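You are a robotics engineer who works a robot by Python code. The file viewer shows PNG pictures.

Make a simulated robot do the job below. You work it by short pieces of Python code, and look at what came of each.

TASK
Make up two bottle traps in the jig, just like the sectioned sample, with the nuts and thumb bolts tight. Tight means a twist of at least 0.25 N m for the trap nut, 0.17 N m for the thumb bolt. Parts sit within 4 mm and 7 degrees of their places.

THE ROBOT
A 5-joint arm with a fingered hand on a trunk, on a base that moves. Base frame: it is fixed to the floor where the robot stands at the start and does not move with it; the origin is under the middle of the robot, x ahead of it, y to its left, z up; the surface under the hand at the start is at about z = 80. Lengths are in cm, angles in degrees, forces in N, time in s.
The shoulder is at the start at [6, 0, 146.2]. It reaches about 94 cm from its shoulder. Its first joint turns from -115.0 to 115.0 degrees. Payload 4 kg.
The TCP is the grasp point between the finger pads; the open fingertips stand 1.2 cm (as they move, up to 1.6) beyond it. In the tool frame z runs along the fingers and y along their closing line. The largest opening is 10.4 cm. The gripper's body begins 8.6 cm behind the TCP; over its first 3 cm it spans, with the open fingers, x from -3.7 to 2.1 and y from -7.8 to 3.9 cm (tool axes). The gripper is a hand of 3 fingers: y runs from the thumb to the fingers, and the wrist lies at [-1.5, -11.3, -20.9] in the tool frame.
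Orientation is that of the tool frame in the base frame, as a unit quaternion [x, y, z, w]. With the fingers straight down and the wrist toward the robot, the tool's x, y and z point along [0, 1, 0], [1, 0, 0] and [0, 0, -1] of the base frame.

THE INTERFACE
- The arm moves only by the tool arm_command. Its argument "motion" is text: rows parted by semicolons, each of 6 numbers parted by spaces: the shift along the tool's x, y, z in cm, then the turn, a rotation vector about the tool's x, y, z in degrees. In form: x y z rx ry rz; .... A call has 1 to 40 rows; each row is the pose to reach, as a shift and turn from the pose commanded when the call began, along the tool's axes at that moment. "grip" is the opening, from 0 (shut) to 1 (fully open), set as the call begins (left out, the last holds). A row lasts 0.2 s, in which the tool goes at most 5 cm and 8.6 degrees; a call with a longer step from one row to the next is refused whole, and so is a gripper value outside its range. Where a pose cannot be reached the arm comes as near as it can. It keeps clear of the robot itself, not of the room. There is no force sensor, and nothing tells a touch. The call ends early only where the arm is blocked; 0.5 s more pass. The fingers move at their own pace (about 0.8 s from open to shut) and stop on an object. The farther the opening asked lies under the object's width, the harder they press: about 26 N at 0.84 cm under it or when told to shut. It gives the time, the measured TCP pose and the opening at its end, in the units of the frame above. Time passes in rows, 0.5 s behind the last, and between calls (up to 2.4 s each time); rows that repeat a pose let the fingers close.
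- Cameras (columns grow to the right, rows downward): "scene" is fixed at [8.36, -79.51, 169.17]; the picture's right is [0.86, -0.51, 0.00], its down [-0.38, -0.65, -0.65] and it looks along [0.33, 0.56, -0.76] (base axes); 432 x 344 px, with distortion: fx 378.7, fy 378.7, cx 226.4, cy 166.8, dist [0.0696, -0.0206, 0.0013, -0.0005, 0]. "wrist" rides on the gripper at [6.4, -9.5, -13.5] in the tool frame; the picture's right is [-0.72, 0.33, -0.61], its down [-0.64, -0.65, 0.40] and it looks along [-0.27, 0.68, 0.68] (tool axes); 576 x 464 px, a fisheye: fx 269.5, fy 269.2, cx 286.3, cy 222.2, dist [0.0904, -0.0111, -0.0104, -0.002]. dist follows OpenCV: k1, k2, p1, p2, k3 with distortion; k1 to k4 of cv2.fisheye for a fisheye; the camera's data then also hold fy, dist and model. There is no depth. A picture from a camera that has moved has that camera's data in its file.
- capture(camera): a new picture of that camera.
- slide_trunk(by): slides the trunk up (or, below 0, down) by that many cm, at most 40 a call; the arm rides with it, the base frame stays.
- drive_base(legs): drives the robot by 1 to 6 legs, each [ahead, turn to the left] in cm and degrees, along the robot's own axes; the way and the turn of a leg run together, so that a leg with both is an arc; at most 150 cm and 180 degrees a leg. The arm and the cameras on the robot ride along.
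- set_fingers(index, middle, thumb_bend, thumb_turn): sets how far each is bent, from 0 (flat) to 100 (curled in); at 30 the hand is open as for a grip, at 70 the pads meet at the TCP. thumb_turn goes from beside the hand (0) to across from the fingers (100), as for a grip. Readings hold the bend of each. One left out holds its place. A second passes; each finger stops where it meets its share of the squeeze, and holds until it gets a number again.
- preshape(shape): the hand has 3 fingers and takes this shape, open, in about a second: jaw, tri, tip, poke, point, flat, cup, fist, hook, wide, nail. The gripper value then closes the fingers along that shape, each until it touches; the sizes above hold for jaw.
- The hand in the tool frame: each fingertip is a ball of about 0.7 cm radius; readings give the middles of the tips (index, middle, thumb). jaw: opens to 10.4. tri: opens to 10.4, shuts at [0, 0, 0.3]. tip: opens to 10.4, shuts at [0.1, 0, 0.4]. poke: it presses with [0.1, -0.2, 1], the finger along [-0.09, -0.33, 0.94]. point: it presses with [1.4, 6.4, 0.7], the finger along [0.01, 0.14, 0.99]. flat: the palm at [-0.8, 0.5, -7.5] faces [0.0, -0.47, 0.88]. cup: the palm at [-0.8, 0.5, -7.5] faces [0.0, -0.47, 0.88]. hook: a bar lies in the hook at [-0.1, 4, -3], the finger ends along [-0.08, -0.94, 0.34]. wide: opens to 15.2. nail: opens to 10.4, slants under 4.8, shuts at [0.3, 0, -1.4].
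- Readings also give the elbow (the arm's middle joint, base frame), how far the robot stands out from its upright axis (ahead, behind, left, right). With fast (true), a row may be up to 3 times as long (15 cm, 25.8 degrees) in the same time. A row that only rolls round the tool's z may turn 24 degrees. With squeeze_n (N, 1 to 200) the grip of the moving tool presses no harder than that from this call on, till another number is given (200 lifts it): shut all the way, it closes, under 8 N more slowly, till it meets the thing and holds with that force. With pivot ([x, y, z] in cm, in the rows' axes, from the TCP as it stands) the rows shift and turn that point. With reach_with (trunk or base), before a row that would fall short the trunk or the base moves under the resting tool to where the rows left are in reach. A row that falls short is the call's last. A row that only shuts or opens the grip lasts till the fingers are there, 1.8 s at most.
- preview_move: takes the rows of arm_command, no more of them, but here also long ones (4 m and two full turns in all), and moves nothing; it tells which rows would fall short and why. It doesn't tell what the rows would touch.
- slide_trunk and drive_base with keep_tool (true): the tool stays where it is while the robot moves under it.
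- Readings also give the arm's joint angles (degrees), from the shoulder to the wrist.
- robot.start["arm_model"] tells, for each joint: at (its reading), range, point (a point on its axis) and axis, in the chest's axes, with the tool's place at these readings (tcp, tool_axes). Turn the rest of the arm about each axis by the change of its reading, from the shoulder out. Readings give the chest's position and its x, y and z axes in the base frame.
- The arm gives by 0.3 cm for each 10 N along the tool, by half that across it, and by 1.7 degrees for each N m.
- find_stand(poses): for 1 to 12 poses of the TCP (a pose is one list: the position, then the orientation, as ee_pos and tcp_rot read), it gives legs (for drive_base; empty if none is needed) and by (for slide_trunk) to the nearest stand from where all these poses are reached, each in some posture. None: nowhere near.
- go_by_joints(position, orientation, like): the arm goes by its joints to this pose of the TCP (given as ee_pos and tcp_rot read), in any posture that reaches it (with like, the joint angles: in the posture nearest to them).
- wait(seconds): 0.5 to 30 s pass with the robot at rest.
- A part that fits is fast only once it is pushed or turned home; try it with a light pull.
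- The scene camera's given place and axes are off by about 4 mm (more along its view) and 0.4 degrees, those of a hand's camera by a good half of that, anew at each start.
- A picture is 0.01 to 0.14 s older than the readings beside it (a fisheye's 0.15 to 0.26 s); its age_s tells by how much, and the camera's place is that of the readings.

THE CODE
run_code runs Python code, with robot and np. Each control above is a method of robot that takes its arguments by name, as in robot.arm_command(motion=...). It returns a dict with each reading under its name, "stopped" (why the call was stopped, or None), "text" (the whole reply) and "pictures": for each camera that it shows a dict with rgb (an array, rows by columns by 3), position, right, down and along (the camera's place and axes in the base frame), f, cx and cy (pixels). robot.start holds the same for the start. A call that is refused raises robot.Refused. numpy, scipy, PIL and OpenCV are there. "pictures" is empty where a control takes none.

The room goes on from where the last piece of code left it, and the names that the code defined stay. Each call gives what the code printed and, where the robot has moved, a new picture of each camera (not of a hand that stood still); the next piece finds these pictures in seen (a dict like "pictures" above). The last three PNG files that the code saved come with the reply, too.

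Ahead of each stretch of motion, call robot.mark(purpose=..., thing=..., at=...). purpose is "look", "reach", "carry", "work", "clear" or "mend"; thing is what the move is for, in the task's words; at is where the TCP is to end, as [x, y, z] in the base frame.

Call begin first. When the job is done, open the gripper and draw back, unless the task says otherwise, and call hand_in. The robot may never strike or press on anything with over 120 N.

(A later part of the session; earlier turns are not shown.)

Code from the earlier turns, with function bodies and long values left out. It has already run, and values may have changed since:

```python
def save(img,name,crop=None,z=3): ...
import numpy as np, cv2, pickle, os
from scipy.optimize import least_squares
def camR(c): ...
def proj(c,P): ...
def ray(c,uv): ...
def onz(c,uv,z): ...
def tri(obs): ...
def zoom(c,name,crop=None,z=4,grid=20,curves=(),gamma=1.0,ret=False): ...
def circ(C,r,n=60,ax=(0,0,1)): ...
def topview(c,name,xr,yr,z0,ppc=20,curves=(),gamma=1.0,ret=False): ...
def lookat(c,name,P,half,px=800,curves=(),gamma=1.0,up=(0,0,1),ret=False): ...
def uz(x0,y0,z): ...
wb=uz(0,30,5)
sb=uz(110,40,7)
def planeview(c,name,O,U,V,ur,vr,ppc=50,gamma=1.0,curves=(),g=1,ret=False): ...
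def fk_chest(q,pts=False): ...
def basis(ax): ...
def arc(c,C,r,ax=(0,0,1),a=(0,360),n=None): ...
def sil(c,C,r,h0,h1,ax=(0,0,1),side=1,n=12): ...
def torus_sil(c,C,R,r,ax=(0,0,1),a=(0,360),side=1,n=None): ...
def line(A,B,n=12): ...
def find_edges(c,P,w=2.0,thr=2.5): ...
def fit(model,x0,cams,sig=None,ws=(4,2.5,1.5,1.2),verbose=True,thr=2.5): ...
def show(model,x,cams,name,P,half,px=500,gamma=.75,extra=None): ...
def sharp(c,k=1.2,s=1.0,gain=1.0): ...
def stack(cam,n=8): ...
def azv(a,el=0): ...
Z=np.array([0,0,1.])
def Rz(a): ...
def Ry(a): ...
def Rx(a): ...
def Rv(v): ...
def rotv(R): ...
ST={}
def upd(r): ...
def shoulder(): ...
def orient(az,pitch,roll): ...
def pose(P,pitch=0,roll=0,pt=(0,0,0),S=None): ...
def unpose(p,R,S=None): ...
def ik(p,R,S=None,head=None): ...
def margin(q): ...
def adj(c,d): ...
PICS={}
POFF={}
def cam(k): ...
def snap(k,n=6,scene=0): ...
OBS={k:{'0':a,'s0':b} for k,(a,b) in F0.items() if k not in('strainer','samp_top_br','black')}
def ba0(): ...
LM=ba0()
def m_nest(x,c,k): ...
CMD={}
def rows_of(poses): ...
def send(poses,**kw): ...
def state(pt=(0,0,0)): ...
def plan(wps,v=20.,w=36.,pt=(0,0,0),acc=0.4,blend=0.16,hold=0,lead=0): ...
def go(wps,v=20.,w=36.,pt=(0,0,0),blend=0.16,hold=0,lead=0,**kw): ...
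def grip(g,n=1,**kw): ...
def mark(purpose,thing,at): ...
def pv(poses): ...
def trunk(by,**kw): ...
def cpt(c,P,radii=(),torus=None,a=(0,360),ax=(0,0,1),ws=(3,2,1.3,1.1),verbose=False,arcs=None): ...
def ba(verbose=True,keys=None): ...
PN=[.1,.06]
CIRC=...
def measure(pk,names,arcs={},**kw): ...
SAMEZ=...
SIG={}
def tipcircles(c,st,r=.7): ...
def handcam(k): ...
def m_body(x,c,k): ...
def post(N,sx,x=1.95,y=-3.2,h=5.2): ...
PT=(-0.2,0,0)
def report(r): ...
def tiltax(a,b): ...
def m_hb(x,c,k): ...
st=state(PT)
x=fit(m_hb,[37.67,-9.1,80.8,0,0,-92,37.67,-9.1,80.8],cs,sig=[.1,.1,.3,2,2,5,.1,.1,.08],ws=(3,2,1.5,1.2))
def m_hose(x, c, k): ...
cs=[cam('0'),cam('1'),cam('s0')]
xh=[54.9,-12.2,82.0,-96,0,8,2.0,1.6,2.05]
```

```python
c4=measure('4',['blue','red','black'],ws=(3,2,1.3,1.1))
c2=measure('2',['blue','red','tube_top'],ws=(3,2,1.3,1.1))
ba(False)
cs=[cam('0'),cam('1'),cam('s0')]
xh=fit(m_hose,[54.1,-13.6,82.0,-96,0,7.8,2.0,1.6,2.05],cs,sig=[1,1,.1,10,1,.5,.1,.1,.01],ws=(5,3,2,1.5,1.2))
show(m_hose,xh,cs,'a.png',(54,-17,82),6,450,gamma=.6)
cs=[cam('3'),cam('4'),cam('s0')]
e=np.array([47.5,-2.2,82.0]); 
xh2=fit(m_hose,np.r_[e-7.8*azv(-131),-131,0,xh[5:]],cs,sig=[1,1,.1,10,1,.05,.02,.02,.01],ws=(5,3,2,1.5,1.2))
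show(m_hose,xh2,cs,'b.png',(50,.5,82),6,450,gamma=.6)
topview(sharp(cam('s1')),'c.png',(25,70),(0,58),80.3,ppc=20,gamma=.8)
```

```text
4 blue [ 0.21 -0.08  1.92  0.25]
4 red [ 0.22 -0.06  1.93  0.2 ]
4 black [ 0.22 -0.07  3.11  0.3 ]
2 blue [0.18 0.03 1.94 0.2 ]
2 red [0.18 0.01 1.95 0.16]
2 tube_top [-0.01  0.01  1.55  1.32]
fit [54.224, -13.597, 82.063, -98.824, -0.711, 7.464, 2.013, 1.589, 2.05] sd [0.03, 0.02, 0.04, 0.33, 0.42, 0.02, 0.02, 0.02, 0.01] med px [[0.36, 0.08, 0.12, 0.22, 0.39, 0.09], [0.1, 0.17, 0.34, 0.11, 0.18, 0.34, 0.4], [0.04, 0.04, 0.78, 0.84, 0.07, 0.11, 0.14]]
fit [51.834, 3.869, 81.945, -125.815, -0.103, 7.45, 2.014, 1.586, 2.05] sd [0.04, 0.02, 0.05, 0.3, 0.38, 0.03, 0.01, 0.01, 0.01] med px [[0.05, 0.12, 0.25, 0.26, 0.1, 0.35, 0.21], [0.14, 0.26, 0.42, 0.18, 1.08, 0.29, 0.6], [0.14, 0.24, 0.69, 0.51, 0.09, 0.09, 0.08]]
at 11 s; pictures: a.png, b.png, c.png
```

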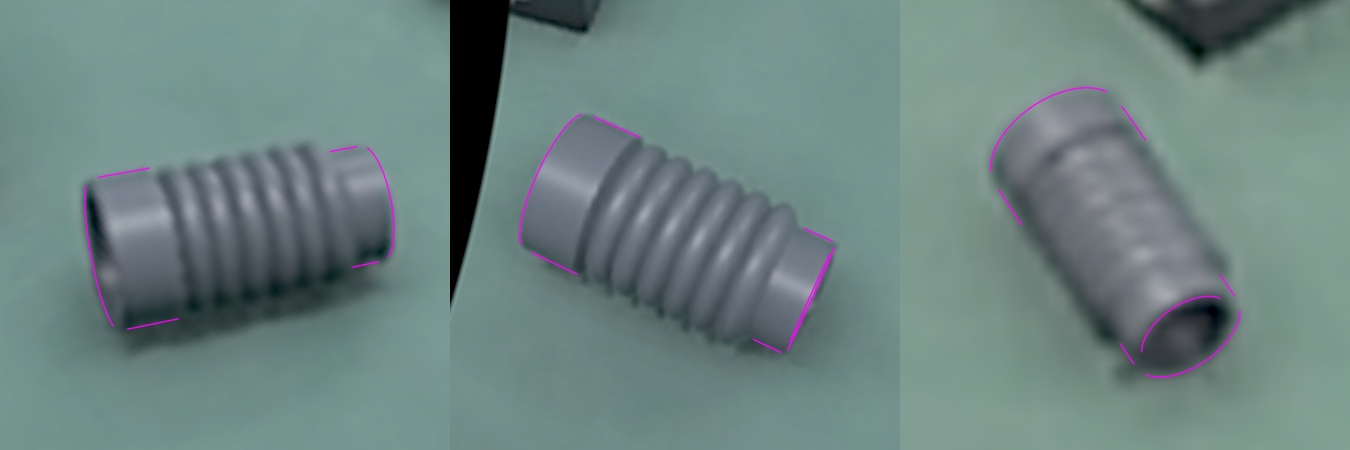

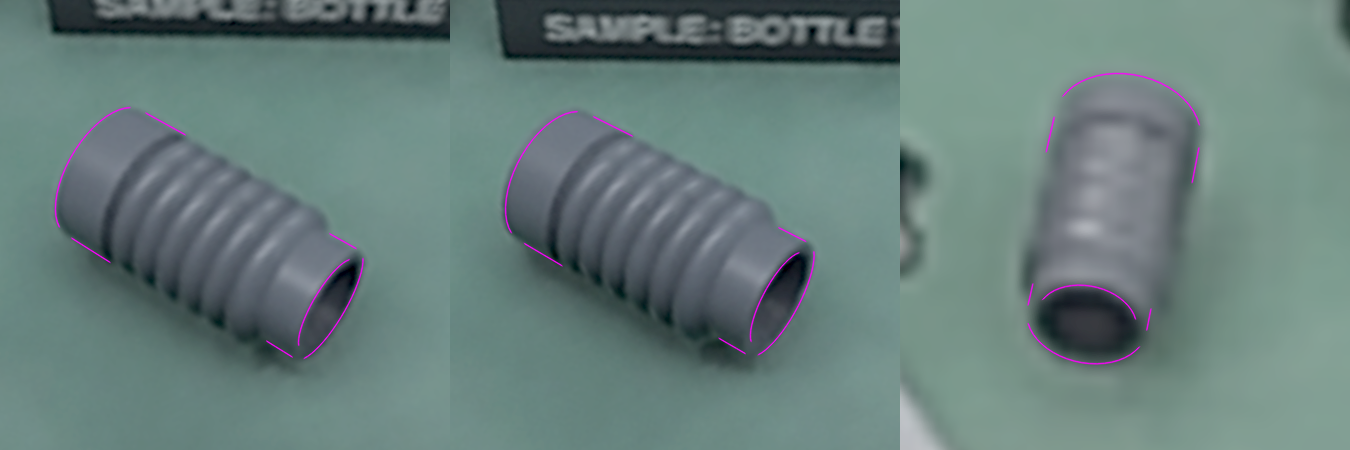

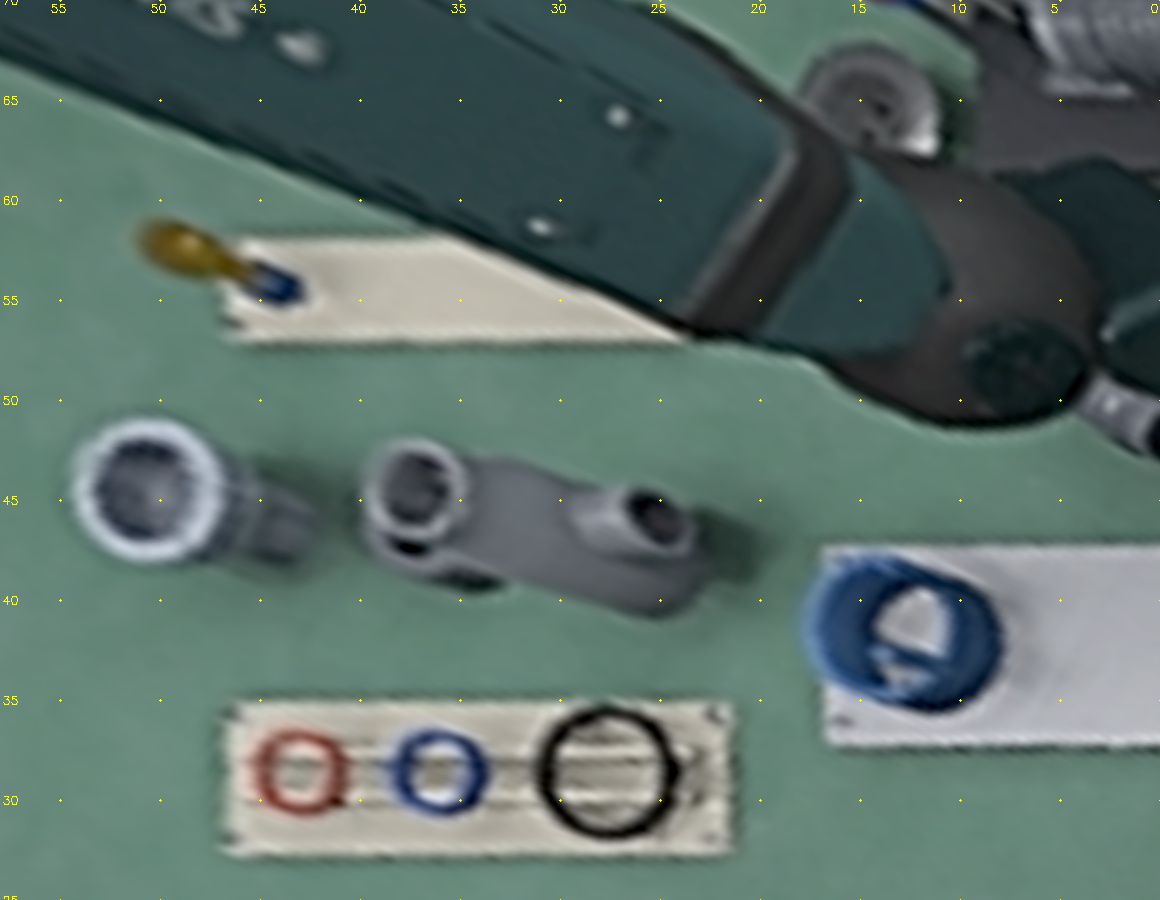

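```python
sc=cam('s1')
top=onz(sc,proj(sc,[45.6,37.3,80.3]),89.5); print(top)
def m_bodyL(x,c,k):
    B=np.array([x[0],x[1],80.0]); d=azv(x[2])
    return [arc(c,B+9.52*Z,1.69),sil(c,B,2.8,1,6.5,side=-1),arc(c,B+4.5*Z+d*4.95,1.25,ax=d),arc(c,B+4.5*Z+d*4.95,1.54,ax=d,a=(120,300))]
xl=fit(m_bodyL,[top[0],top[1],-97],[sc],sig=[.5,.5,15],ws=(3,2,1.5,1.2))
show(m_bodyL,xl,[sc],'a.png',(41.5,23,85),8,600)
def m_nestL(x,c,k):
    N=np.array([x[0],x[1],80.8])
    if c['model']=='radial': return [arc(c,N+2.5*Z,3.58,a=(120,250)),arc(c,N,3.58,a=(-70,70))]
    return [arc(c,N,3.58,a=(30,80)),arc(c,N+2.5*Z,2.96,a=(20,70)),arc(c,N,2.87,a=(150,200))]
cs=[cam('3'),cam('4'),sc]
xnl=fit(m_nestL,[37.7,10.9],cs,sig=[.5,.5],ws=(4,3,2,1.5,1.2))
show(m_nestL,xnl,cs,'b.png',(37.7,10.5,83),6,450)
def m_samp(x,c,k):
    B=np.array(x[:3]); d=azv(-90)
    return [sil(c,B+4.5*Z,2.01,x[3]+.2,x[3]+1.5,d,1,5),sil(c,B+4.5*Z,2.01,x[3]+.2,x[3]+1.5,d,-1,5),arc(c,B+4.5*Z+d*x[3],2.01,d,(-80,80)),arc(c,B+4.5*Z+d*(x[3]+7.46),1.59,d,(-70,70)),line(B+[0,2.79,1],B+[0,2.79,6.5]),line(B+[0,-2.79,.8],B+[0,-2.79,2.2],4),line(B+[0,2.75,9.3],B+[0,2.75,10.9],4),line(B+[0,-2.75,9.3],B+[0,-2.75,10.9],4)]
cs=[cam('0'),cam('3')]
xs=fit(m_samp,[64.2,1.0,82.6,3.9],cs,sig=[.3,.3,.2,.5],ws=(3,2,1.5,1.2))
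show(m_samp,xs,cs,'c.png',(64.2,-3,87),9,650)
```

```text
[41.74 25.25 89.5 ]
fit [41.774, 25.347, -98.376] sd [0.05, 0.06, 0.93] med px [[0.35, 0.07, 0.53, 0.75]]
fit [37.68, 10.916] sd [0.04, 0.02] med px [[0.58, 1.04, 1.29], [0.29, 0.2, None], [0.61, 0.07]]
fit [63.924, 0.754, 82.699, 3.76] sd [0.15, 0.02, 0.09, 0.04] med px [[0.9, 0.29, 0.43, 0.97, 0.24, 0.56, 0.69, 0.15], [0.06, 0.42, 0.55, 1.33, 0.41, 0.19, 0.2, 0.89]]
at 11 s; pictures: a.png, b.png, c.png
```

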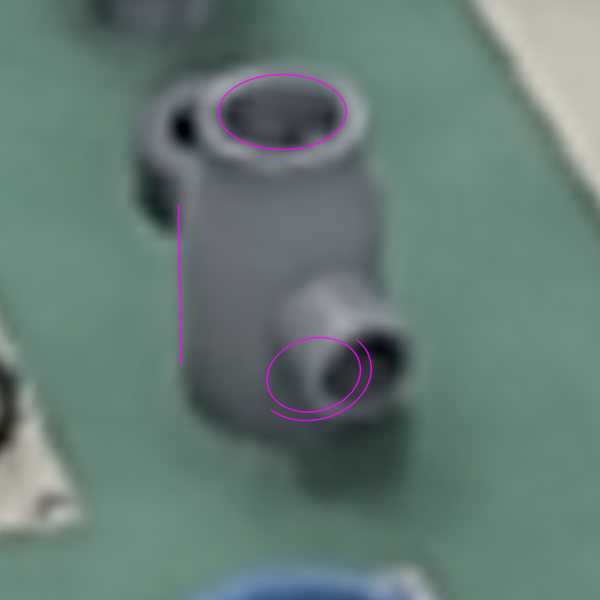

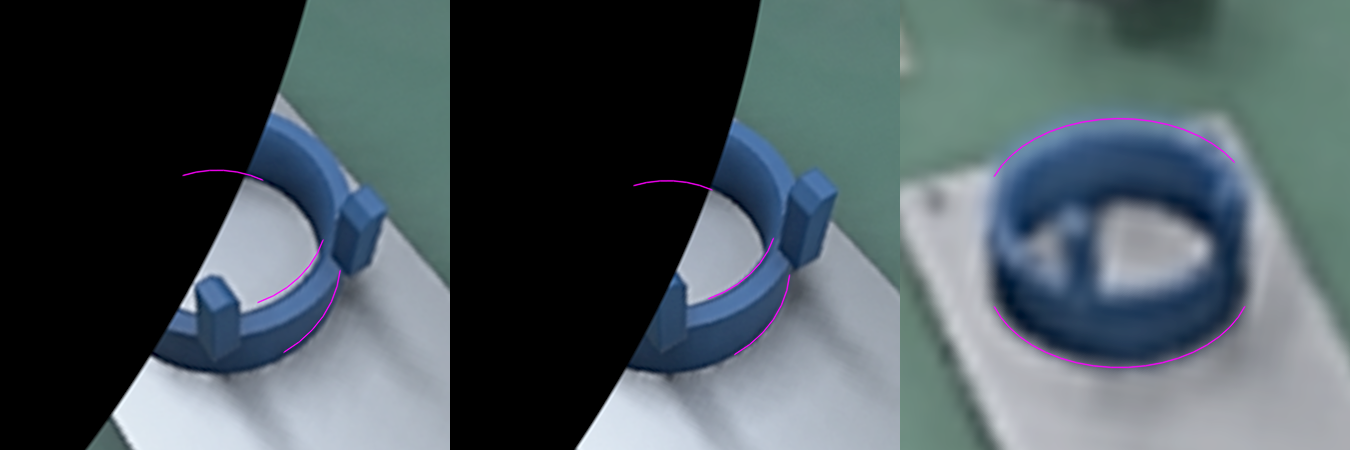

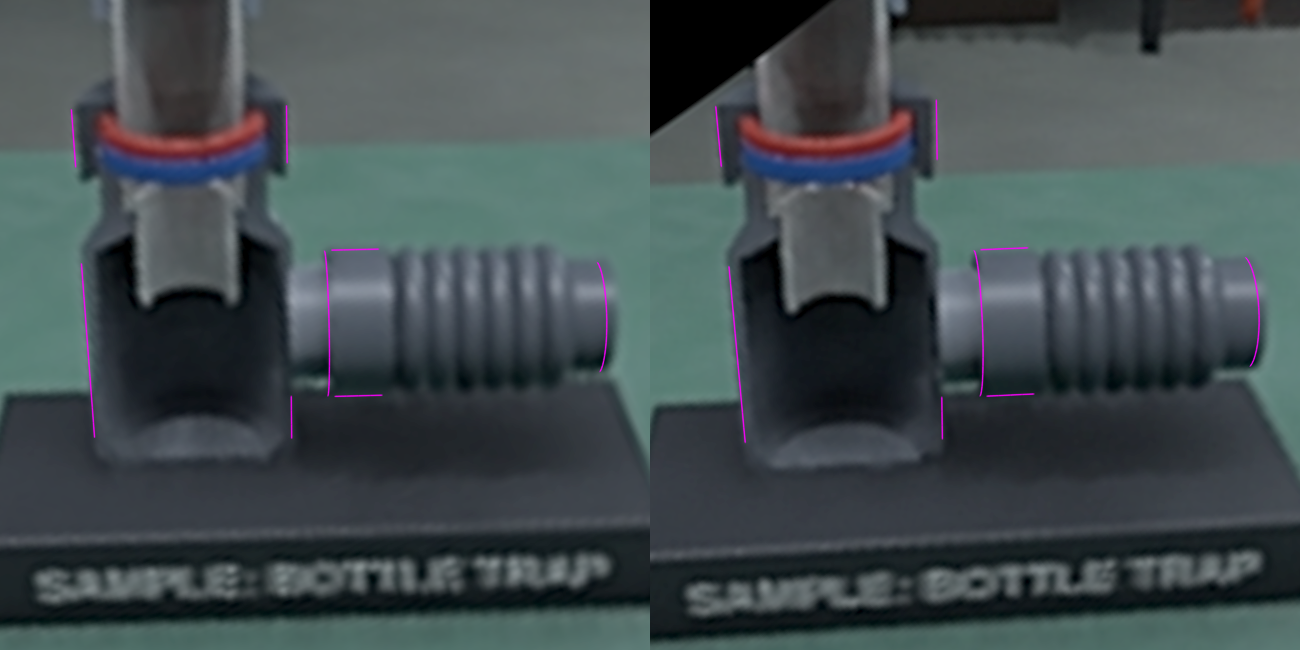

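```python
xl=fit(m_bodyL,[41.8,25.35,-83],[cam('s1')],sig=[.5,.5,15],ws=(2,1.5,1.2))
from scipy.optimize import brentq
def roll_across(P,pitch,h,pt=(0,0,0),lim=(-80,80)):
    return brentq(lambda ro:pose(P,pitch,ro,pt)[1][:,1]@h,*lim)
def solve_axis(P,h_tool,h,pt,x0=(20,20)):
    S=least_squares(lambda x:pose(P,x[0],x[1],pt)[1]@h_tool-h,x0); return S.x,np.degrees(np.linalg.norm(S.fun))
H1=np.array(xh[:3])+3.6*azv(xh[3]); H1[2]=82.03; h1=-azv(xh[3])
for pi in (0,8,15):
    ro=roll_across(H1,pi,h1); p,R=pose(H1,pi,ro); ht=R.T@h1
    print(pi,ro,ht,solve_axis((37.55,-16.6,85.3),ht,azv(88),(0,0,0)),ik(p,R))
PTH=(-0.15,0,0.05)
pi=8; ro=roll_across(H1,pi,h1,PTH)
mark('clear','right trap body',(37.7,-9,93))
st=state(PTH)
Rg=pose(H1,pi,ro,PTH)[1]
P=plan([(st[:3]+[0,0,6],0,0),(H1-Rg[:,2]*10.5,pi,ro),(H1-Rg[:,2]*4.5,pi,ro,12)],pt=PTH,lead=3)
mark('reach','first outlet hose',H1)
r=send(P,grip=.66)
c=snap('5',8,scene=10)
cs=[cam('5')]
xh_=fit(m_hose,xh,cs,sig=[.5,.5,.02,5,.2,.02,.02,.02,.01],ws=(3,2,1.5,1.2))
show(m_hose,xh_,cs,'a.png',H1,7,700,gamma=.6)
```

```text
fit [41.715, 25.125, -82.546] sd [0.05, 0.06, 0.87] med px [[0.37, 0.05, 0.13, 0.67]]
0 -14.613804405958954 [ 0.99  0.   -0.15] (array([ 20.39, -29.47]), np.float64(6.214275843717027e-07)) [ 20.45  97.22  78.72 -32.94 -14.61]
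8 -14.45801127702796 [ 0.99  0.   -0.12] (array([ 23.71, -28.83]), np.float64(4.3564245413187494e-07)) [ 20.46  96.    75.2  -20.2  -14.46]
15 -14.115859966276432 [ 1.    0.   -0.09] (array([ 26.77, -28.18]), np.float64(5.75347771336274e-08)) [ 20.49  96.08  70.41  -8.49 -14.12]
t 15.0 stop=None p [ 54.28 -16.72  86.42] off [-0.17 -0.15 -0.06] rot [-0.17 -0.03  0.32] w 6.94 bend [43.0, 44.0, 44.0, 100.0] tips [[0.67, 4.03, 0.43], [-1.11, 4.02, 0.4], [-0.02, -4.28, 0.31]]
fit [54.319, -13.354, 82.064, -98.899, -0.713, 7.464, 2.017, 1.591, 2.05] sd [0.02, 0.02, 0.02, 0.28, 0.19, 0.02, 0.01, 0.02, 0.01] med px [[0.22, 0.09, 0.83, 0.11, 0.14, 0.23]]
at 15 s; pictures: scene, wrist, a.png
```

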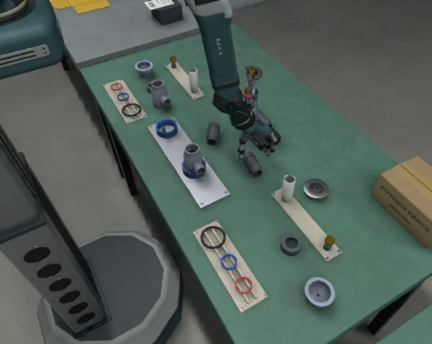

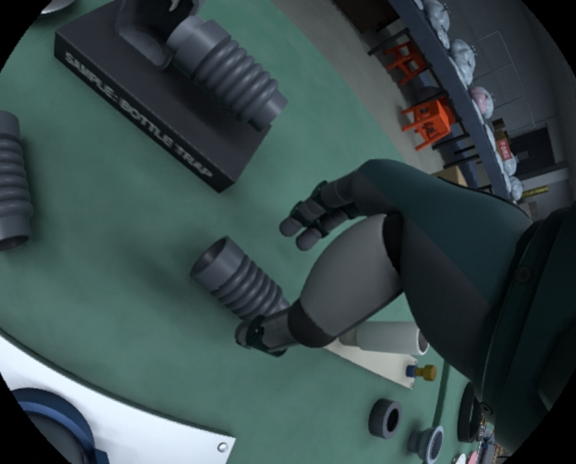

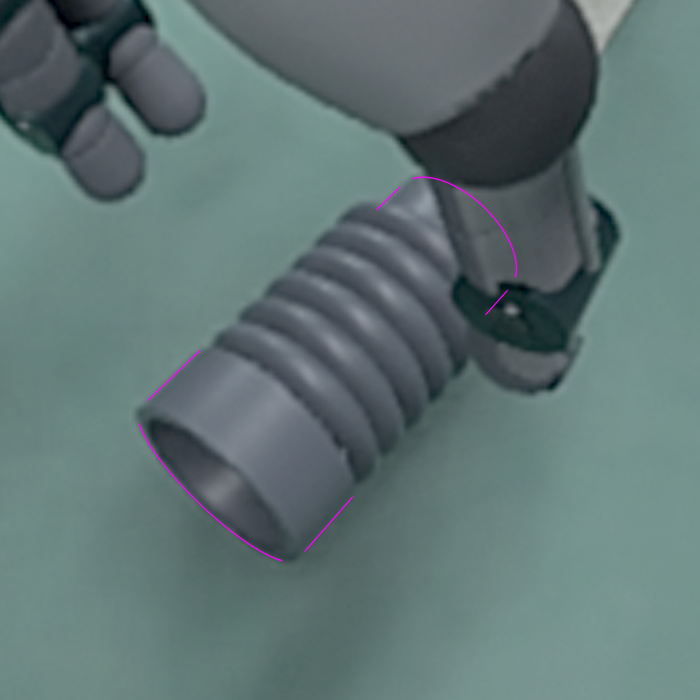

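```python
c=cam('5'); pts=[LM[k] for k in LM]
zoom(sharp(c),'a.png',(0,0,300,260),4,grid=10,gamma=.6,curves=[(p,(255,0,255)) for p in pts])
zoom(sharp(c),'b.png',(190,300,470,464),4,grid=10,gamma=.6,curves=[(p,(255,0,255)) for p in pts])
c=cam('3')
zoom(sharp(c),'c.png',(0,0,300,200),4,grid=10,gamma=.6,curves=[(p,(255,0,255)) for p in pts])
```

```text
at 15 s; pictures: a.png, b.png, c.png
```

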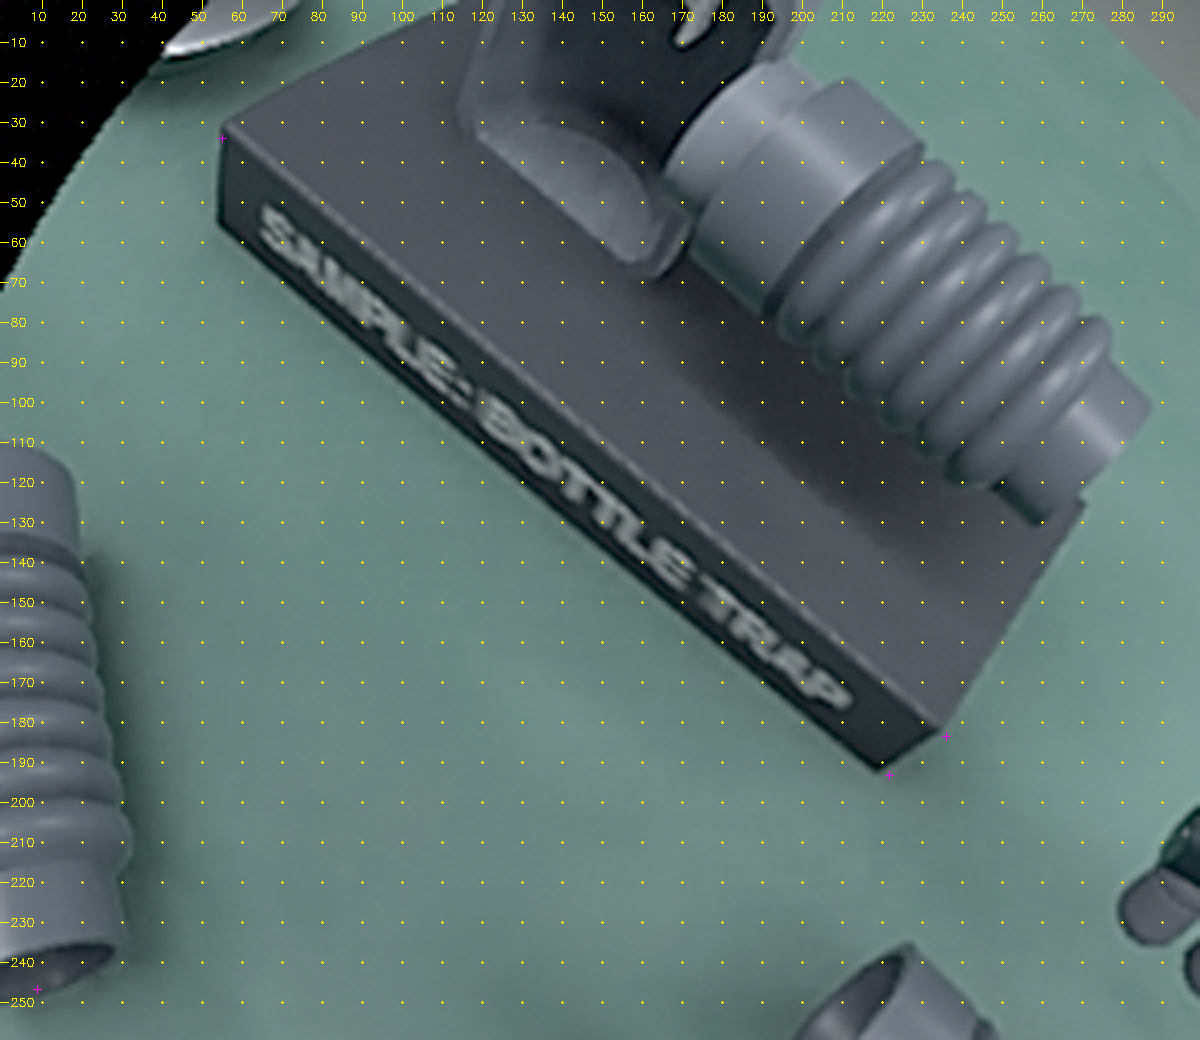

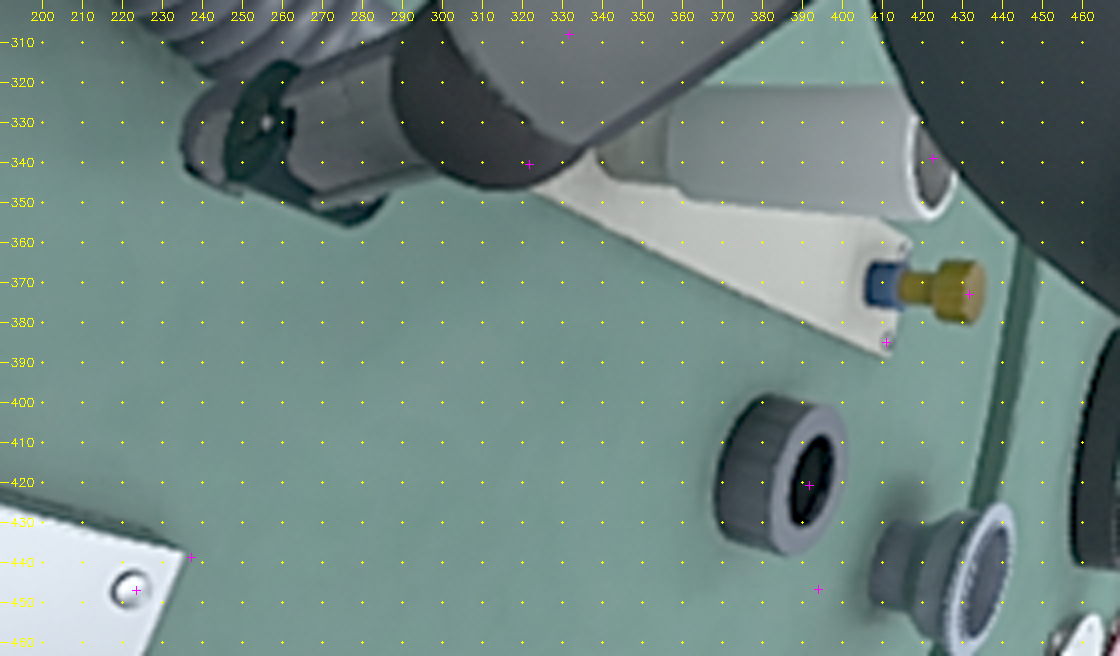

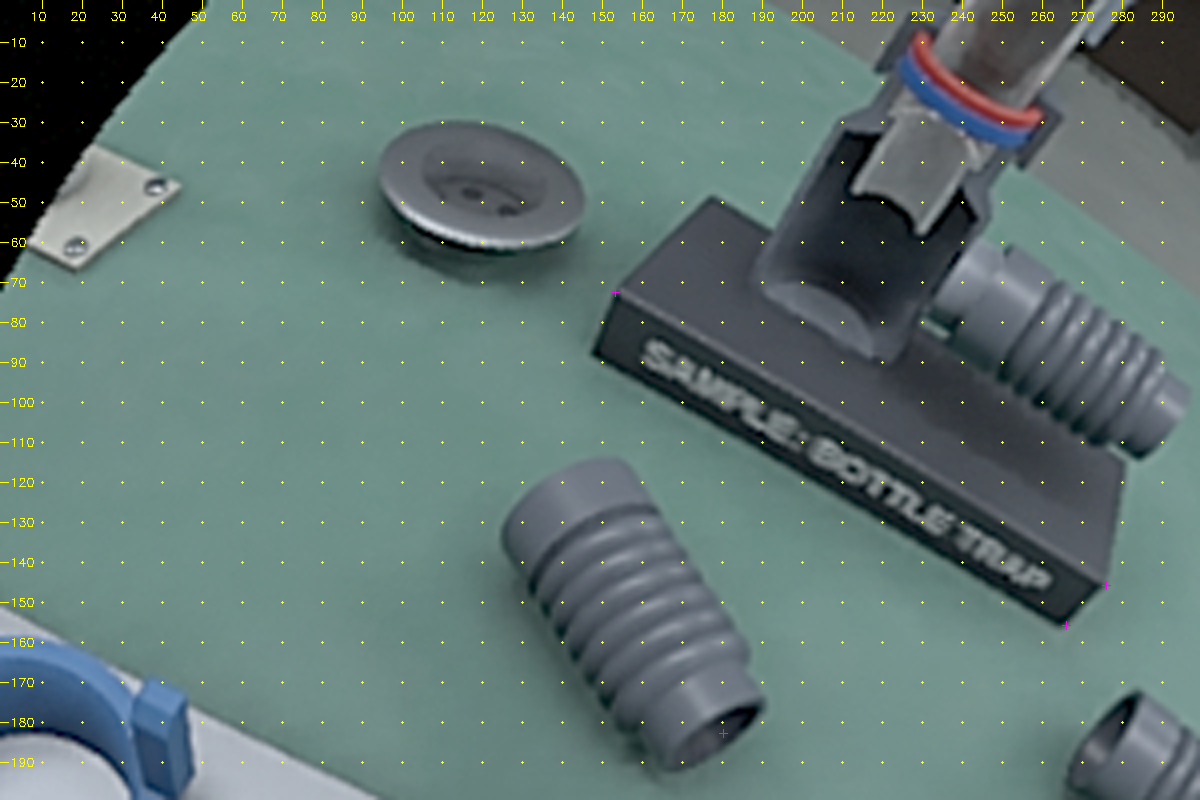

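```python
u=uz(0,0,4); v=uz(190,300,4)
def add(pk,d,sg=None):
    for k,p in d.items():
        OBS.setdefault(k,{})[pk]=np.array(p,float)
        if sg: SIG[k]=sg
add('5',{'samp_top_l':u(222,123),'samp_bot_l':u(217,224),'samp_top_r':u(943,729),'samp_bot_r':u(878,773),'samp_top_br':u(1087,504),'jig_screw_far':v(131,589),'jig_corner_far':v(184,550),'nut_top':v(811,481),'tubeb_screw_nr':v(886,341)})
add('3',{'samp_top_l':u(615,291),'samp_bot_l':u(592,355),'samp_top_r':u(1105,584),'samp_bot_r':u(1064,628),'samp_top_bl':u(713,196),'tubebL_screw_nr':u(76,247),'tubebL_screw_fr':u(155,187)})
add('0',{'samp_bot_l':wb(37,717),'samp_top_bl':wb(137,521),'samp_top_br':wb(622,730)})
add('s0',{'tubebL_screw_nr':sb(590,402),'tubebL_screw_fr':sb(654,381)})
OBS.pop('hose2_small'); SAMEZ[0][0]+= ['tubebL_screw_nr','tubebL_screw_fr']
SAMEZ+= [(['samp_top_l','samp_top_r','samp_top_bl','samp_top_br'],.03),(['samp_bot_l','samp_bot_r'],.03)]
for pn in ([.02,.015],[.1,.06],[.2,.1]):
    PN[:]=pn; sd=ba(); print()
PN[:]=[.12,.08]; sd=ba(False)
for k in '012345':
    st=PICS[k]['st']; print(k,camR(PICS[k]).T@POFF[k][:3],camR(PICS[k]).T@POFF[k][3:])
for k in OBS: print(k,LM.get(k))
```

```text
Traceback (most recent call last):
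  File "code24", line 11, in <module>
    OBS.pop('hose2_small'); SAMEZ[0][0]+= ['tubebL_screw_nr','tubebL_screw_fr']
                            ~~~~~~~~^^^
TypeError: 'tuple' object does not support item assignment
at 15 s; pictures: none, as the robot has not moved
```

```python
SAMEZ+= [(['samp_top_l','samp_top_r','samp_top_bl','samp_top_br'],.03),(['samp_bot_l','samp_bot_r'],.03)]
print(SAMEZ[0])
for pn in ([.02,.015],[.1,.06],[.2,.1]):
    PN[:]=pn; sd=ba(); print()
PN[:]=[.12,.08]; sd=ba(False)
for k in '012345':
    st=PICS[k]['st']; print(k,camR(PICS[k]).T@POFF[k][:3],camR(PICS[k]).T@POFF[k][3:])
for k in OBS: print(k,LM.get(k))
```

```text
(['ringb_screw_nl', 'ringb_screw_nr', 'ringb_screw_fr', 'tubeb_screw_nl', 'tubeb_screw_fl', 'tubeb_screw_nr', 'ringb_screw_fl', 'tubebL_screw_nr', 'tubebL_screw_fr'], 0.05)
cal [-0.27  0.12 -0.24  0.04  0.2   0.1  -0.1  -0.15 -0.14 -0.09 -0.31 -0.63] sd [0.09 0.06 0.08 0.07 0.09 0.09 0.12 0.13 0.13 0.25 0.23 0.2 ] cost 88.7 n 109
 poff 0 [-0.01  0.03 -0.02  0.03  0.01 -0.  ]
 poff 1 [-0.   -0.04  0.02 -0.04 -0.01 -0.01]
 poff 2 [ 0.01  0.   -0.    0.01 -0.01  0.01]
 poff 3 [-0.02  0.02  0.    0.01  0.   -0.02]
 poff 4 [ 0.03 -0.03  0.   -0.02 -0.01  0.02]
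 poff 5 [-0.01  0.01 -0.    0.    0.01  0.01]
 big 0 {'jig_screw_near': [0.5, 0.0], 'body_top': [0.5, 0.1], 'tube_top': [0.1, 0.5], 'samp_top_br': [-0.5, -1.1]}
 big s0 {}
 big 1 {'blue': [-0.6, -0.0]}
 big 5 {'samp_top_l': [0.1, 3.1]}
 big 3 {'blue': [0.4, 0.4], 'red': [0.6, 0.3], 'black': [1.0, 0.3]}
 big 4 {'blue': [-0.6, -0.2], 'red': [-0.4, -0.2], 'black': [-0.2, -0.5]}
 big 2 {'blue': [0.0, -1.5], 'red': [-0.0, -1.3]}

cal [-0.25 -0.   -0.14 -0.04  0.18  0.16 -0.03 -0.14 -0.14 -0.18 -0.27 -0.24] sd [0.13 0.11 0.12 0.11 0.13 0.14 0.13 0.14 0.16 0.26 0.25 0.26] cost 31.8 n 109
 poff 0 [-0.06  0.05 -0.01  0.07  0.04  0.02]
 poff 1 [-0.03 -0.14  0.   -0.08  0.03 -0.08]
 poff 2 [ 0.06 -0.03 -0.02 -0.   -0.02  0.05]
 poff 3 [-0.03  0.14  0.03  0.03 -0.05 -0.08]
 poff 4 [ 0.08 -0.05  0.   -0.03 -0.04  0.04]
 poff 5 [-0.06  0.03 -0.03  0.01  0.06  0.06]
 big 0 {}
 big s0 {}
 big 1 {}
 big 5 {}
 big 3 {}
 big 4 {}
 big 2 {}

cal [-0.2  -0.02 -0.09 -0.03  0.14  0.16  0.   -0.12 -0.14 -0.17 -0.26 -0.2 ] sd [0.16 0.14 0.14 0.14 0.15 0.15 0.14 0.14 0.17 0.27 0.26 0.29] cost 24.5 n 109
 poff 0 [-0.11  0.01  0.    0.08  0.05  0.06]
 poff 1 [-0.03 -0.17 -0.01 -0.09  0.04 -0.09]
 poff 2 [ 0.06 -0.05 -0.05 -0.02 -0.01  0.04]
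 poff 3 [-0.06  0.17  0.03  0.02 -0.06 -0.07]
 poff 4 [ 0.09 -0.02  0.   -0.04 -0.04  0.03]
 poff 5 [-0.08  0.04 -0.04  0.03  0.06  0.07]
 big 0 {}
 big s0 {}
 big 1 {}
 big 5 {}
 big 3 {}
 big 4 {}
 big 2 {}

0 [ 0.01  0.04 -0.06] [-0.04 -0.09  0.01]
1 [0.12 0.03 0.05] [-0.05  0.12 -0.01]
2 [ 0.01 -0.02  0.06] [ 0.04 -0.02 -0.03]
3 [-0.1  -0.04 -0.11] [0.   0.03 0.1 ]
4 [ 0.03 -0.04  0.06] [ 0.06  0.03 -0.03]
5 [-0.06  0.03 -0.02] [-0.01 -0.08 -0.05]
jig_screw_far [ 41.56 -21.62  81.03]
jig_screw_near [ 33.59 -21.63  81.03]
jig_corner_far [ 42.53 -22.61  80.87]
jig_corner_near [ 32.69 -22.66  80.85]
ringb_screw_nl [ 27.84 -28.67  80.46]
ringb_screw_nr [ 27.91 -52.43  80.46]
ringb_screw_fr [ 34.32 -52.37  80.46]
tubeb_screw_nl [ 53.62 -28.66  80.46]
blue [ 31.08 -41.13  81.33]
red [ 31.08 -48.07  81.29]
body_top [ 45.64 -31.36  89.58]
tube_top [ 55.49 -32.05  89.79]
bolt_top [ 55.58 -49.96  84.5 ]
nut_top [ 47.6  -44.94  82.2 ]
samp_bot_r [ 60.11 -12.06  80.18]
samp_top_r [ 60.31 -12.1   82.71]
samp_top_l [60.17  6.81 82.72]
tubeb_screw_fl [ 57.39 -28.69  80.47]
tubeb_screw_nr [ 53.66 -52.3   80.47]
black [ 31.09 -32.89  81.34]
ringb_screw_fl [ 34.33 -28.67  80.46]
samp_bot_l [60.03  6.61 80.18]
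samp_top_br [ 68.12 -12.09  82.71]
samp_top_bl [68.14  6.66 82.71]
tubebL_screw_nr [53.6  22.24 80.46]
tubebL_screw_fr [57.31 22.22 80.46]
at 15 s; pictures: none, as the robot has not moved
```

```python
H1=np.array([53.76,-16.91,82.1]); h1=-azv(-98.9)
ro=roll_across(H1,pi,h1,PTH)
r=go([(H1+[.08,.08,.03],pi,ro)],v=10,pt=PTH,grip=.56)
r=grip(0,squeeze_n=20)
# the hose in the tool's axes
ht=ST['R'].T@h1; mt=ST['R'].T@(H1+3.6*h1-ST['p']); print(ht,mt)
c=snap('6',6)
cs=[cam('6')]
def m_hoseg(x,c,k):
    C=np.array(x[:3]); d=azv(x[3],x[4])
    return [sil(c,C,2.01,.2,1.6,d,s_,5) for s_ in(1,-1)]+[arc(c,C,2.01,d,(100,260)),arc(c,C,x[5],d,(-70,70)),arc(c,C+1.8*d,2.01,d,(-70,70))]
xg=fit(m_hoseg,np.r_[H1+3.6*h1,-98.9,-.5,1.7],cs,sig=[.3,.3,.1,3,3,.1],ws=(3,2,1.5,1.2))
show(m_hoseg,xg,cs,'a.png',H1,6,700,gamma=.6)
```

```text
t 16.3 stop=None p [ 53.94 -16.79  82.17] off [ 0.07 -0.11  0.01] rot [-0.03 -0.11  0.22] w 5.79 bend [48.0, 48.0, 48.0, 100.0] tips [[0.57, 3.52, 0.4], [-1.12, 3.59, 0.44], [-0.08, -3.71, 0.26]]
t 18.0 stop=None p [ 53.95 -16.79  82.19] off [ 0.08 -0.11  0.03] rot [-0.03 -0.11  0.22] w 3.39 bend [58.0, 58.0, 55.0, 100.0] tips [[0.56, 2.25, 0.4], [-1.16, 2.3, 0.44], [0.05, -2.55, 0.27]]
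[ 0.99  0.01 -0.12] [ 3.44 -0.13 -0.3 ]
fit [54.311, -13.487, 82.135, -100.51, 1.084, 1.493] sd [0.03, 0.03, 0.06, 0.54, 0.46, 0.04] med px [[0.29, 0.2, 0.45, 0.37, 0.23]]
at 18 s; pictures: scene, wrist, a.png
```

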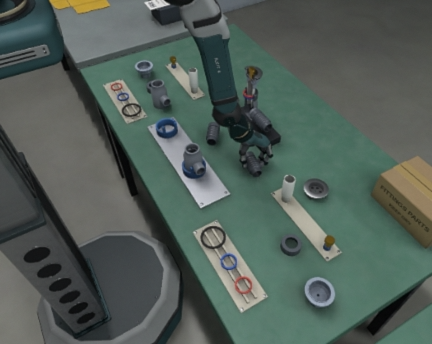

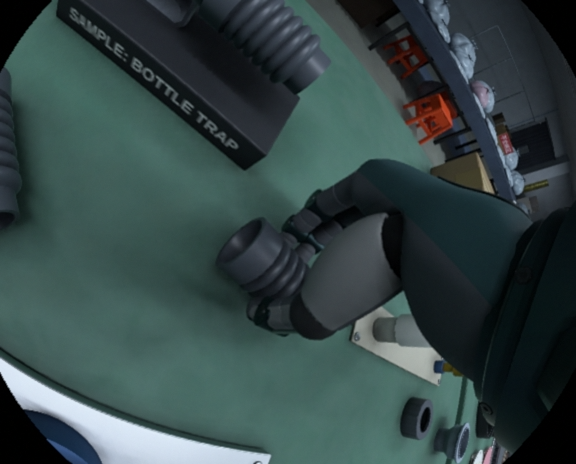

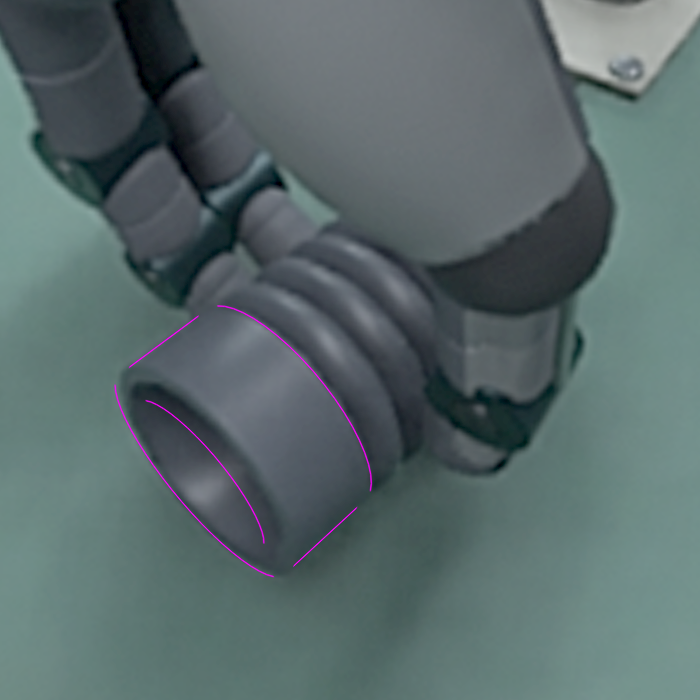

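```python
def m_bodyS(x,c,k):
    B=np.array(x[:3]); d=azv(x[3])
    return [arc(c,B+9.52*Z,1.69),arc(c,B+9.52*Z,2.23,a=(110,250)),arc(c,B+4.5*Z+d*4.95,1.25,ax=d),arc(c,B,3.6,a=(-70,70))]
xs=fit(m_bodyS,[37.62,-9.15,80.9,-92.5],[cam('s5')],sig=[.3,.3,.05,10],ws=(2,1.5,1.2))
ht=ST['R'].T@-azv(-99.8,.4); mt=ST['R'].T@(np.array([54.31,-13.45,82.12])-ST['p'])
NR=np.array([37.6,-9.15,80.9]); d=azv(-92.3)
M=NR+4.5*Z+d*(4.95+1.0)
(pi2,ro2),e=solve_axis(M,ht,-d,mt,(24,-29)); print(pi2,ro2,e,ik(*pose(M,pi2,ro2,mt)))
st=state(mt)
mark('carry','first outlet hose',pose(M-d*2.1,pi2,ro2,mt)[0])
r=go([(st[:3]+[0,0,4],st[3],st[4]),(M+d*2.5+[2,0,.8],pi2,ro2),(M,pi2,ro2,8)],pt=mt)
c=snap('7',8,scene=12)
show(None,None,[cam('7'),cam('s7')],'a.png',M,7,650,gamma=.65)
```

```text
fit [37.584, -9.046, 80.902, -90.232] sd [0.04, 0.05, 0.05, 0.78] med px [[0.1, 1.21, 0.29, 0.06]]
27.25554121528303 -31.875223427808073 1.5459076704030868e-09 [ 29.54  86.01  96.78 -12.54 -31.88]
t 20.5 stop=None p [ 37.38 -18.43  85.29] off [-0.06  0.02 -0.08] rot [-0.02  0.   -0.14] w 3.28 bend [58.0, 58.0, 55.0, 100.0] tips [[0.72, 2.36, 0.34], [-1.16, 2.3, 0.44], [0.11, -2.7, 0.31]]
at 21 s; pictures: scene, wrist, a.png
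```

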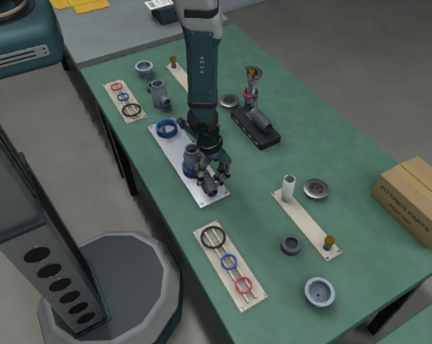

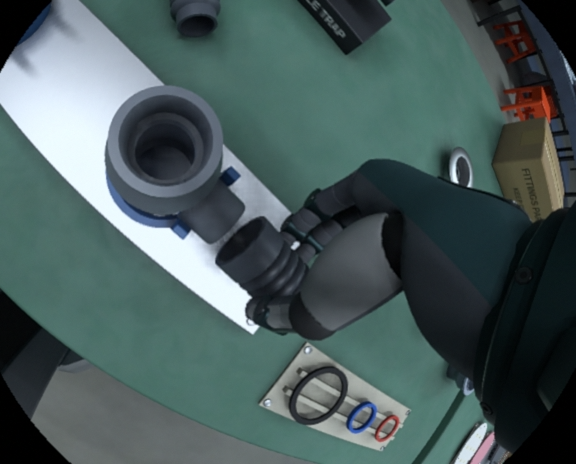

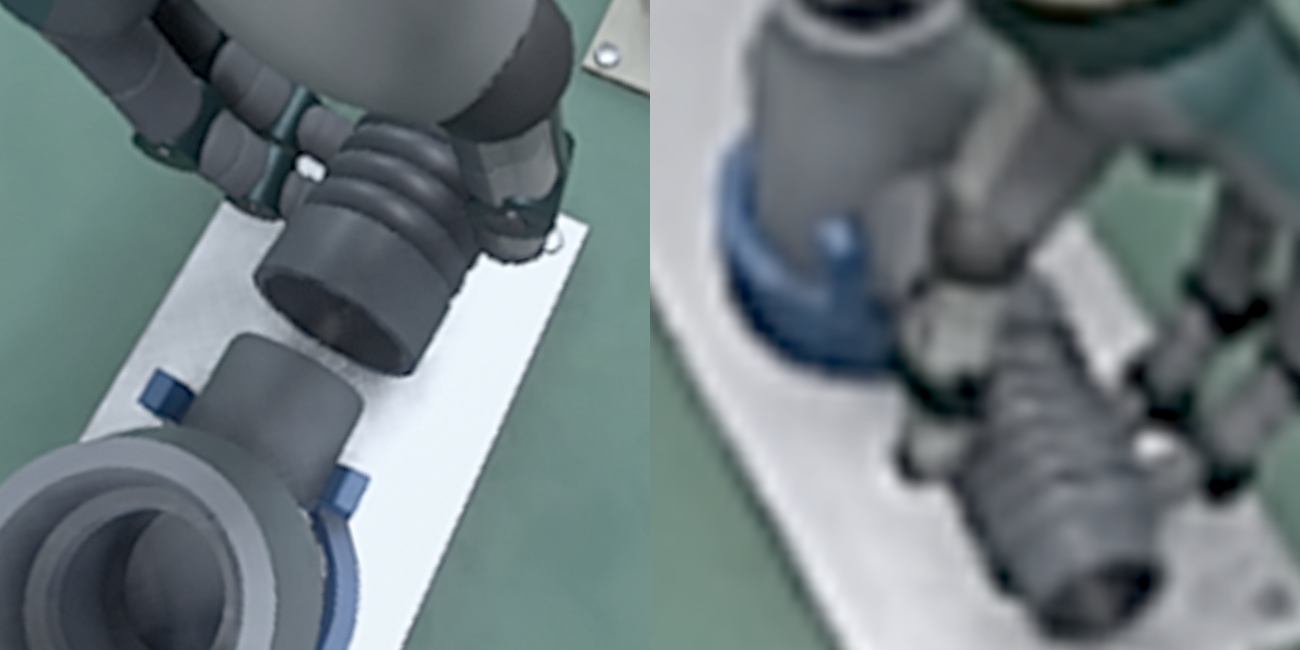

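```python
c7=measure('7',['blue','red','black'],ws=(3,2,1.3,1.1)); ba(False)
def m_join(x,c,k):
    B=np.array(x[:3]); d=azv(x[3]); C=np.array(x[4:7]); h=azv(x[7],x[8]); Rs,Ls,zs=x[9:12]
    if c['model']=='radial': return [arc(c,C+7.46*h,1.3,h,(-70,70)),arc(c,C+7.46*h,1.59,h,(110,250)),arc(c,B,3.6,a=(-70,0))]
    return [arc(c,B+9.52*Z,x[12]),arc(c,B+9.52*Z,2.2,a=(100,260)),sil(c,B+zs*Z,Rs,3.7,4.6,d,1,6),sil(c,B+zs*Z,Rs,3.7,4.6,d,-1,6),arc(c,B+zs*Z+d*Ls,Rs-.17,d,(-55,55)),
            sil(c,C,2.01,.2,1.6,h,1,6),sil(c,C,2.01,.2,1.6,h,-1,6),arc(c,C,2.01,h,(110,250)),arc(c,C,x[13],h,(-70,70)),arc(c,C+1.8*h,2.01,h,(-70,70))]
cs=[cam('7'),cam('s7')]
M0=ST['p']+ST['R']@mt; print(M0)
xj=fit(m_join,np.r_[37.6,-9.1,80.9,-91,M0,-92.3,0,1.55,4.95,4.5,1.72,1.75],cs,sig=[.3,.3,.1,4,.3,.3,.2,3,3,.03,.1,.07,.05,.1],ws=(4,3,2,1.5,1.2))
show(m_join,xj,cs,'a.png',M0+[0,2,1],7,700,gamma=.6)
def joinerr(x):
    E=np.array(x[:3])+x[11]*Z+azv(x[3])*x[10]; d=azv(x[3]); e=np.array(x[4:7])-E
    print('end',E,'gap',e@d,'side',e@np.cross(Z,d),'up',e[2],'yaw',x[7]-x[3],'el',x[8]); return E,d
E,d=joinerr(xj)
```

```text
7 blue [0.15 0.18 1.91 0.22]
7 red [0.17 0.1  1.91 0.23]
7 black [0.15 0.13 3.09 0.32]
[ 37.31 -15.07  85.32]
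fit [37.506, -9.116, 81.035, -91.078, 37.306, -15.285, 85.258, -94.528, -0.143, 1.578, 4.998, 4.516, 1.796, 1.788] sd [0.01, 0.01, 0.03, 0.21, 0.02, 0.01, 0.04, 0.35, 0.31, 0.01, 0.02, 0.07, 0.01, 0.03] med px [[0.06, 0.08, 0.05, 0.1, 0.1, 0.49, 1.19, 0.17, 0.35, 0.18], [0.2, 0.27, 0.11]]
end [ 37.41 -14.11  85.55] gap 1.1734129776938964 side -0.08317922468979026 up -0.292930021490605 yaw -3.4498617829456606 el -0.14290731408438226
at 21 s; pictures: a.png
```

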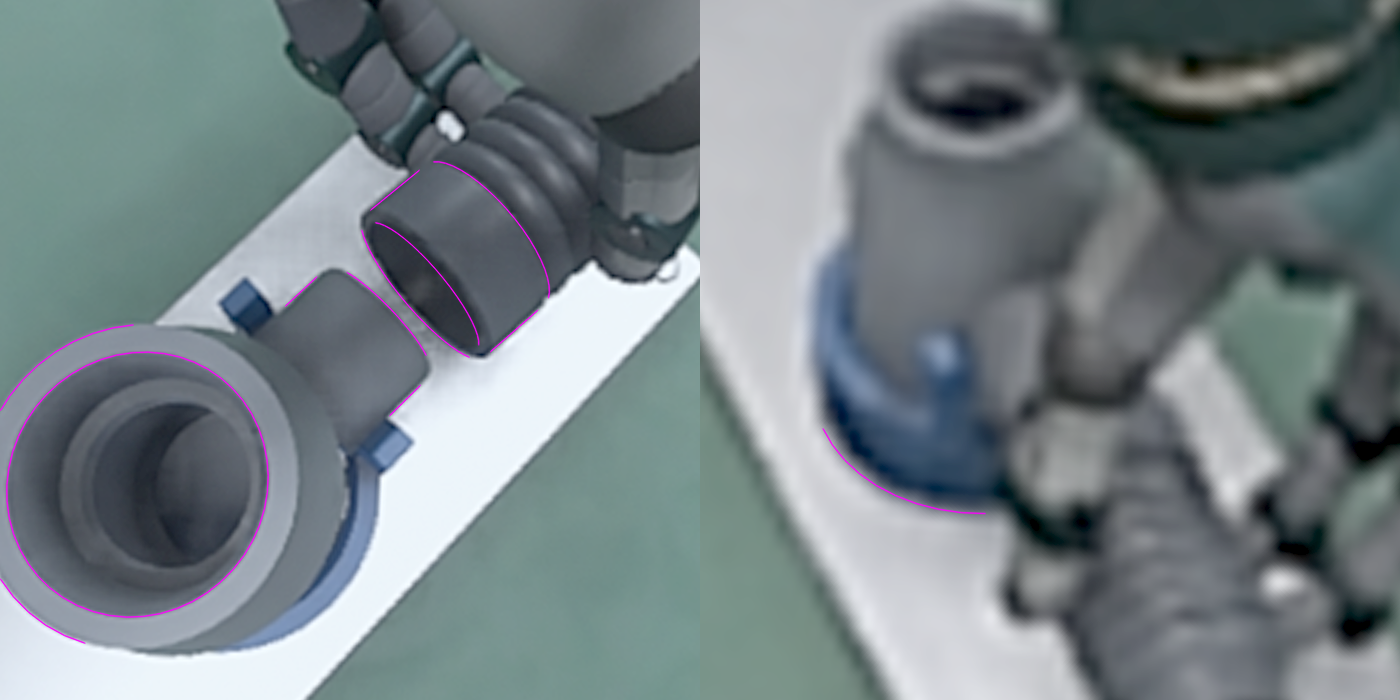

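```python
ht=CMD['R'].T@-azv(-94.0,-.1)
st=state(mt); M1=st[:3]+.08*np.cross(Z,d)+.2*Z-d*.75
(pi2,ro2),e=solve_axis(M1,ht,-d,mt,st[3:]); print(pi2,ro2,e)
M2=M1-d*1.85; (pi3,ro3),e=solve_axis(M2,ht,-d,mt,st[3:]); print(pi3,ro3,e)
mark('work','first outlet hose',pose(M2,pi3,ro3,mt)[0])
r=go([(M1,pi2,ro2,2),(M2,pi3,ro3,2)],w=14,pt=mt,squeeze_n=26,grip=0)
c=snap('8',8,scene=12)
cs=[cam('8'),cam('s8')]
show(None,None,cs,'a.png',E+[0,-1,0],7,650,gamma=.6)
```

```text
27.54755008913236 -33.409674094946375 1.4772745111866386e-06
26.681922627673078 -30.96683735720613 1.3431124981191758e-06
t 22.6 stop=None p [ 37.79 -16.05  85.69] off [ 0.05 -0.2   0.11] rot [-0.01 -0.    0.1 ] w 3.10 bend [58.0, 59.0, 55.0, 100.0] tips [[0.45, 2.28, 0.46], [-1.12, 2.24, 0.34], [0.0, -2.56, 0.39]]
at 23 s; pictures: scene, wrist, a.png
```

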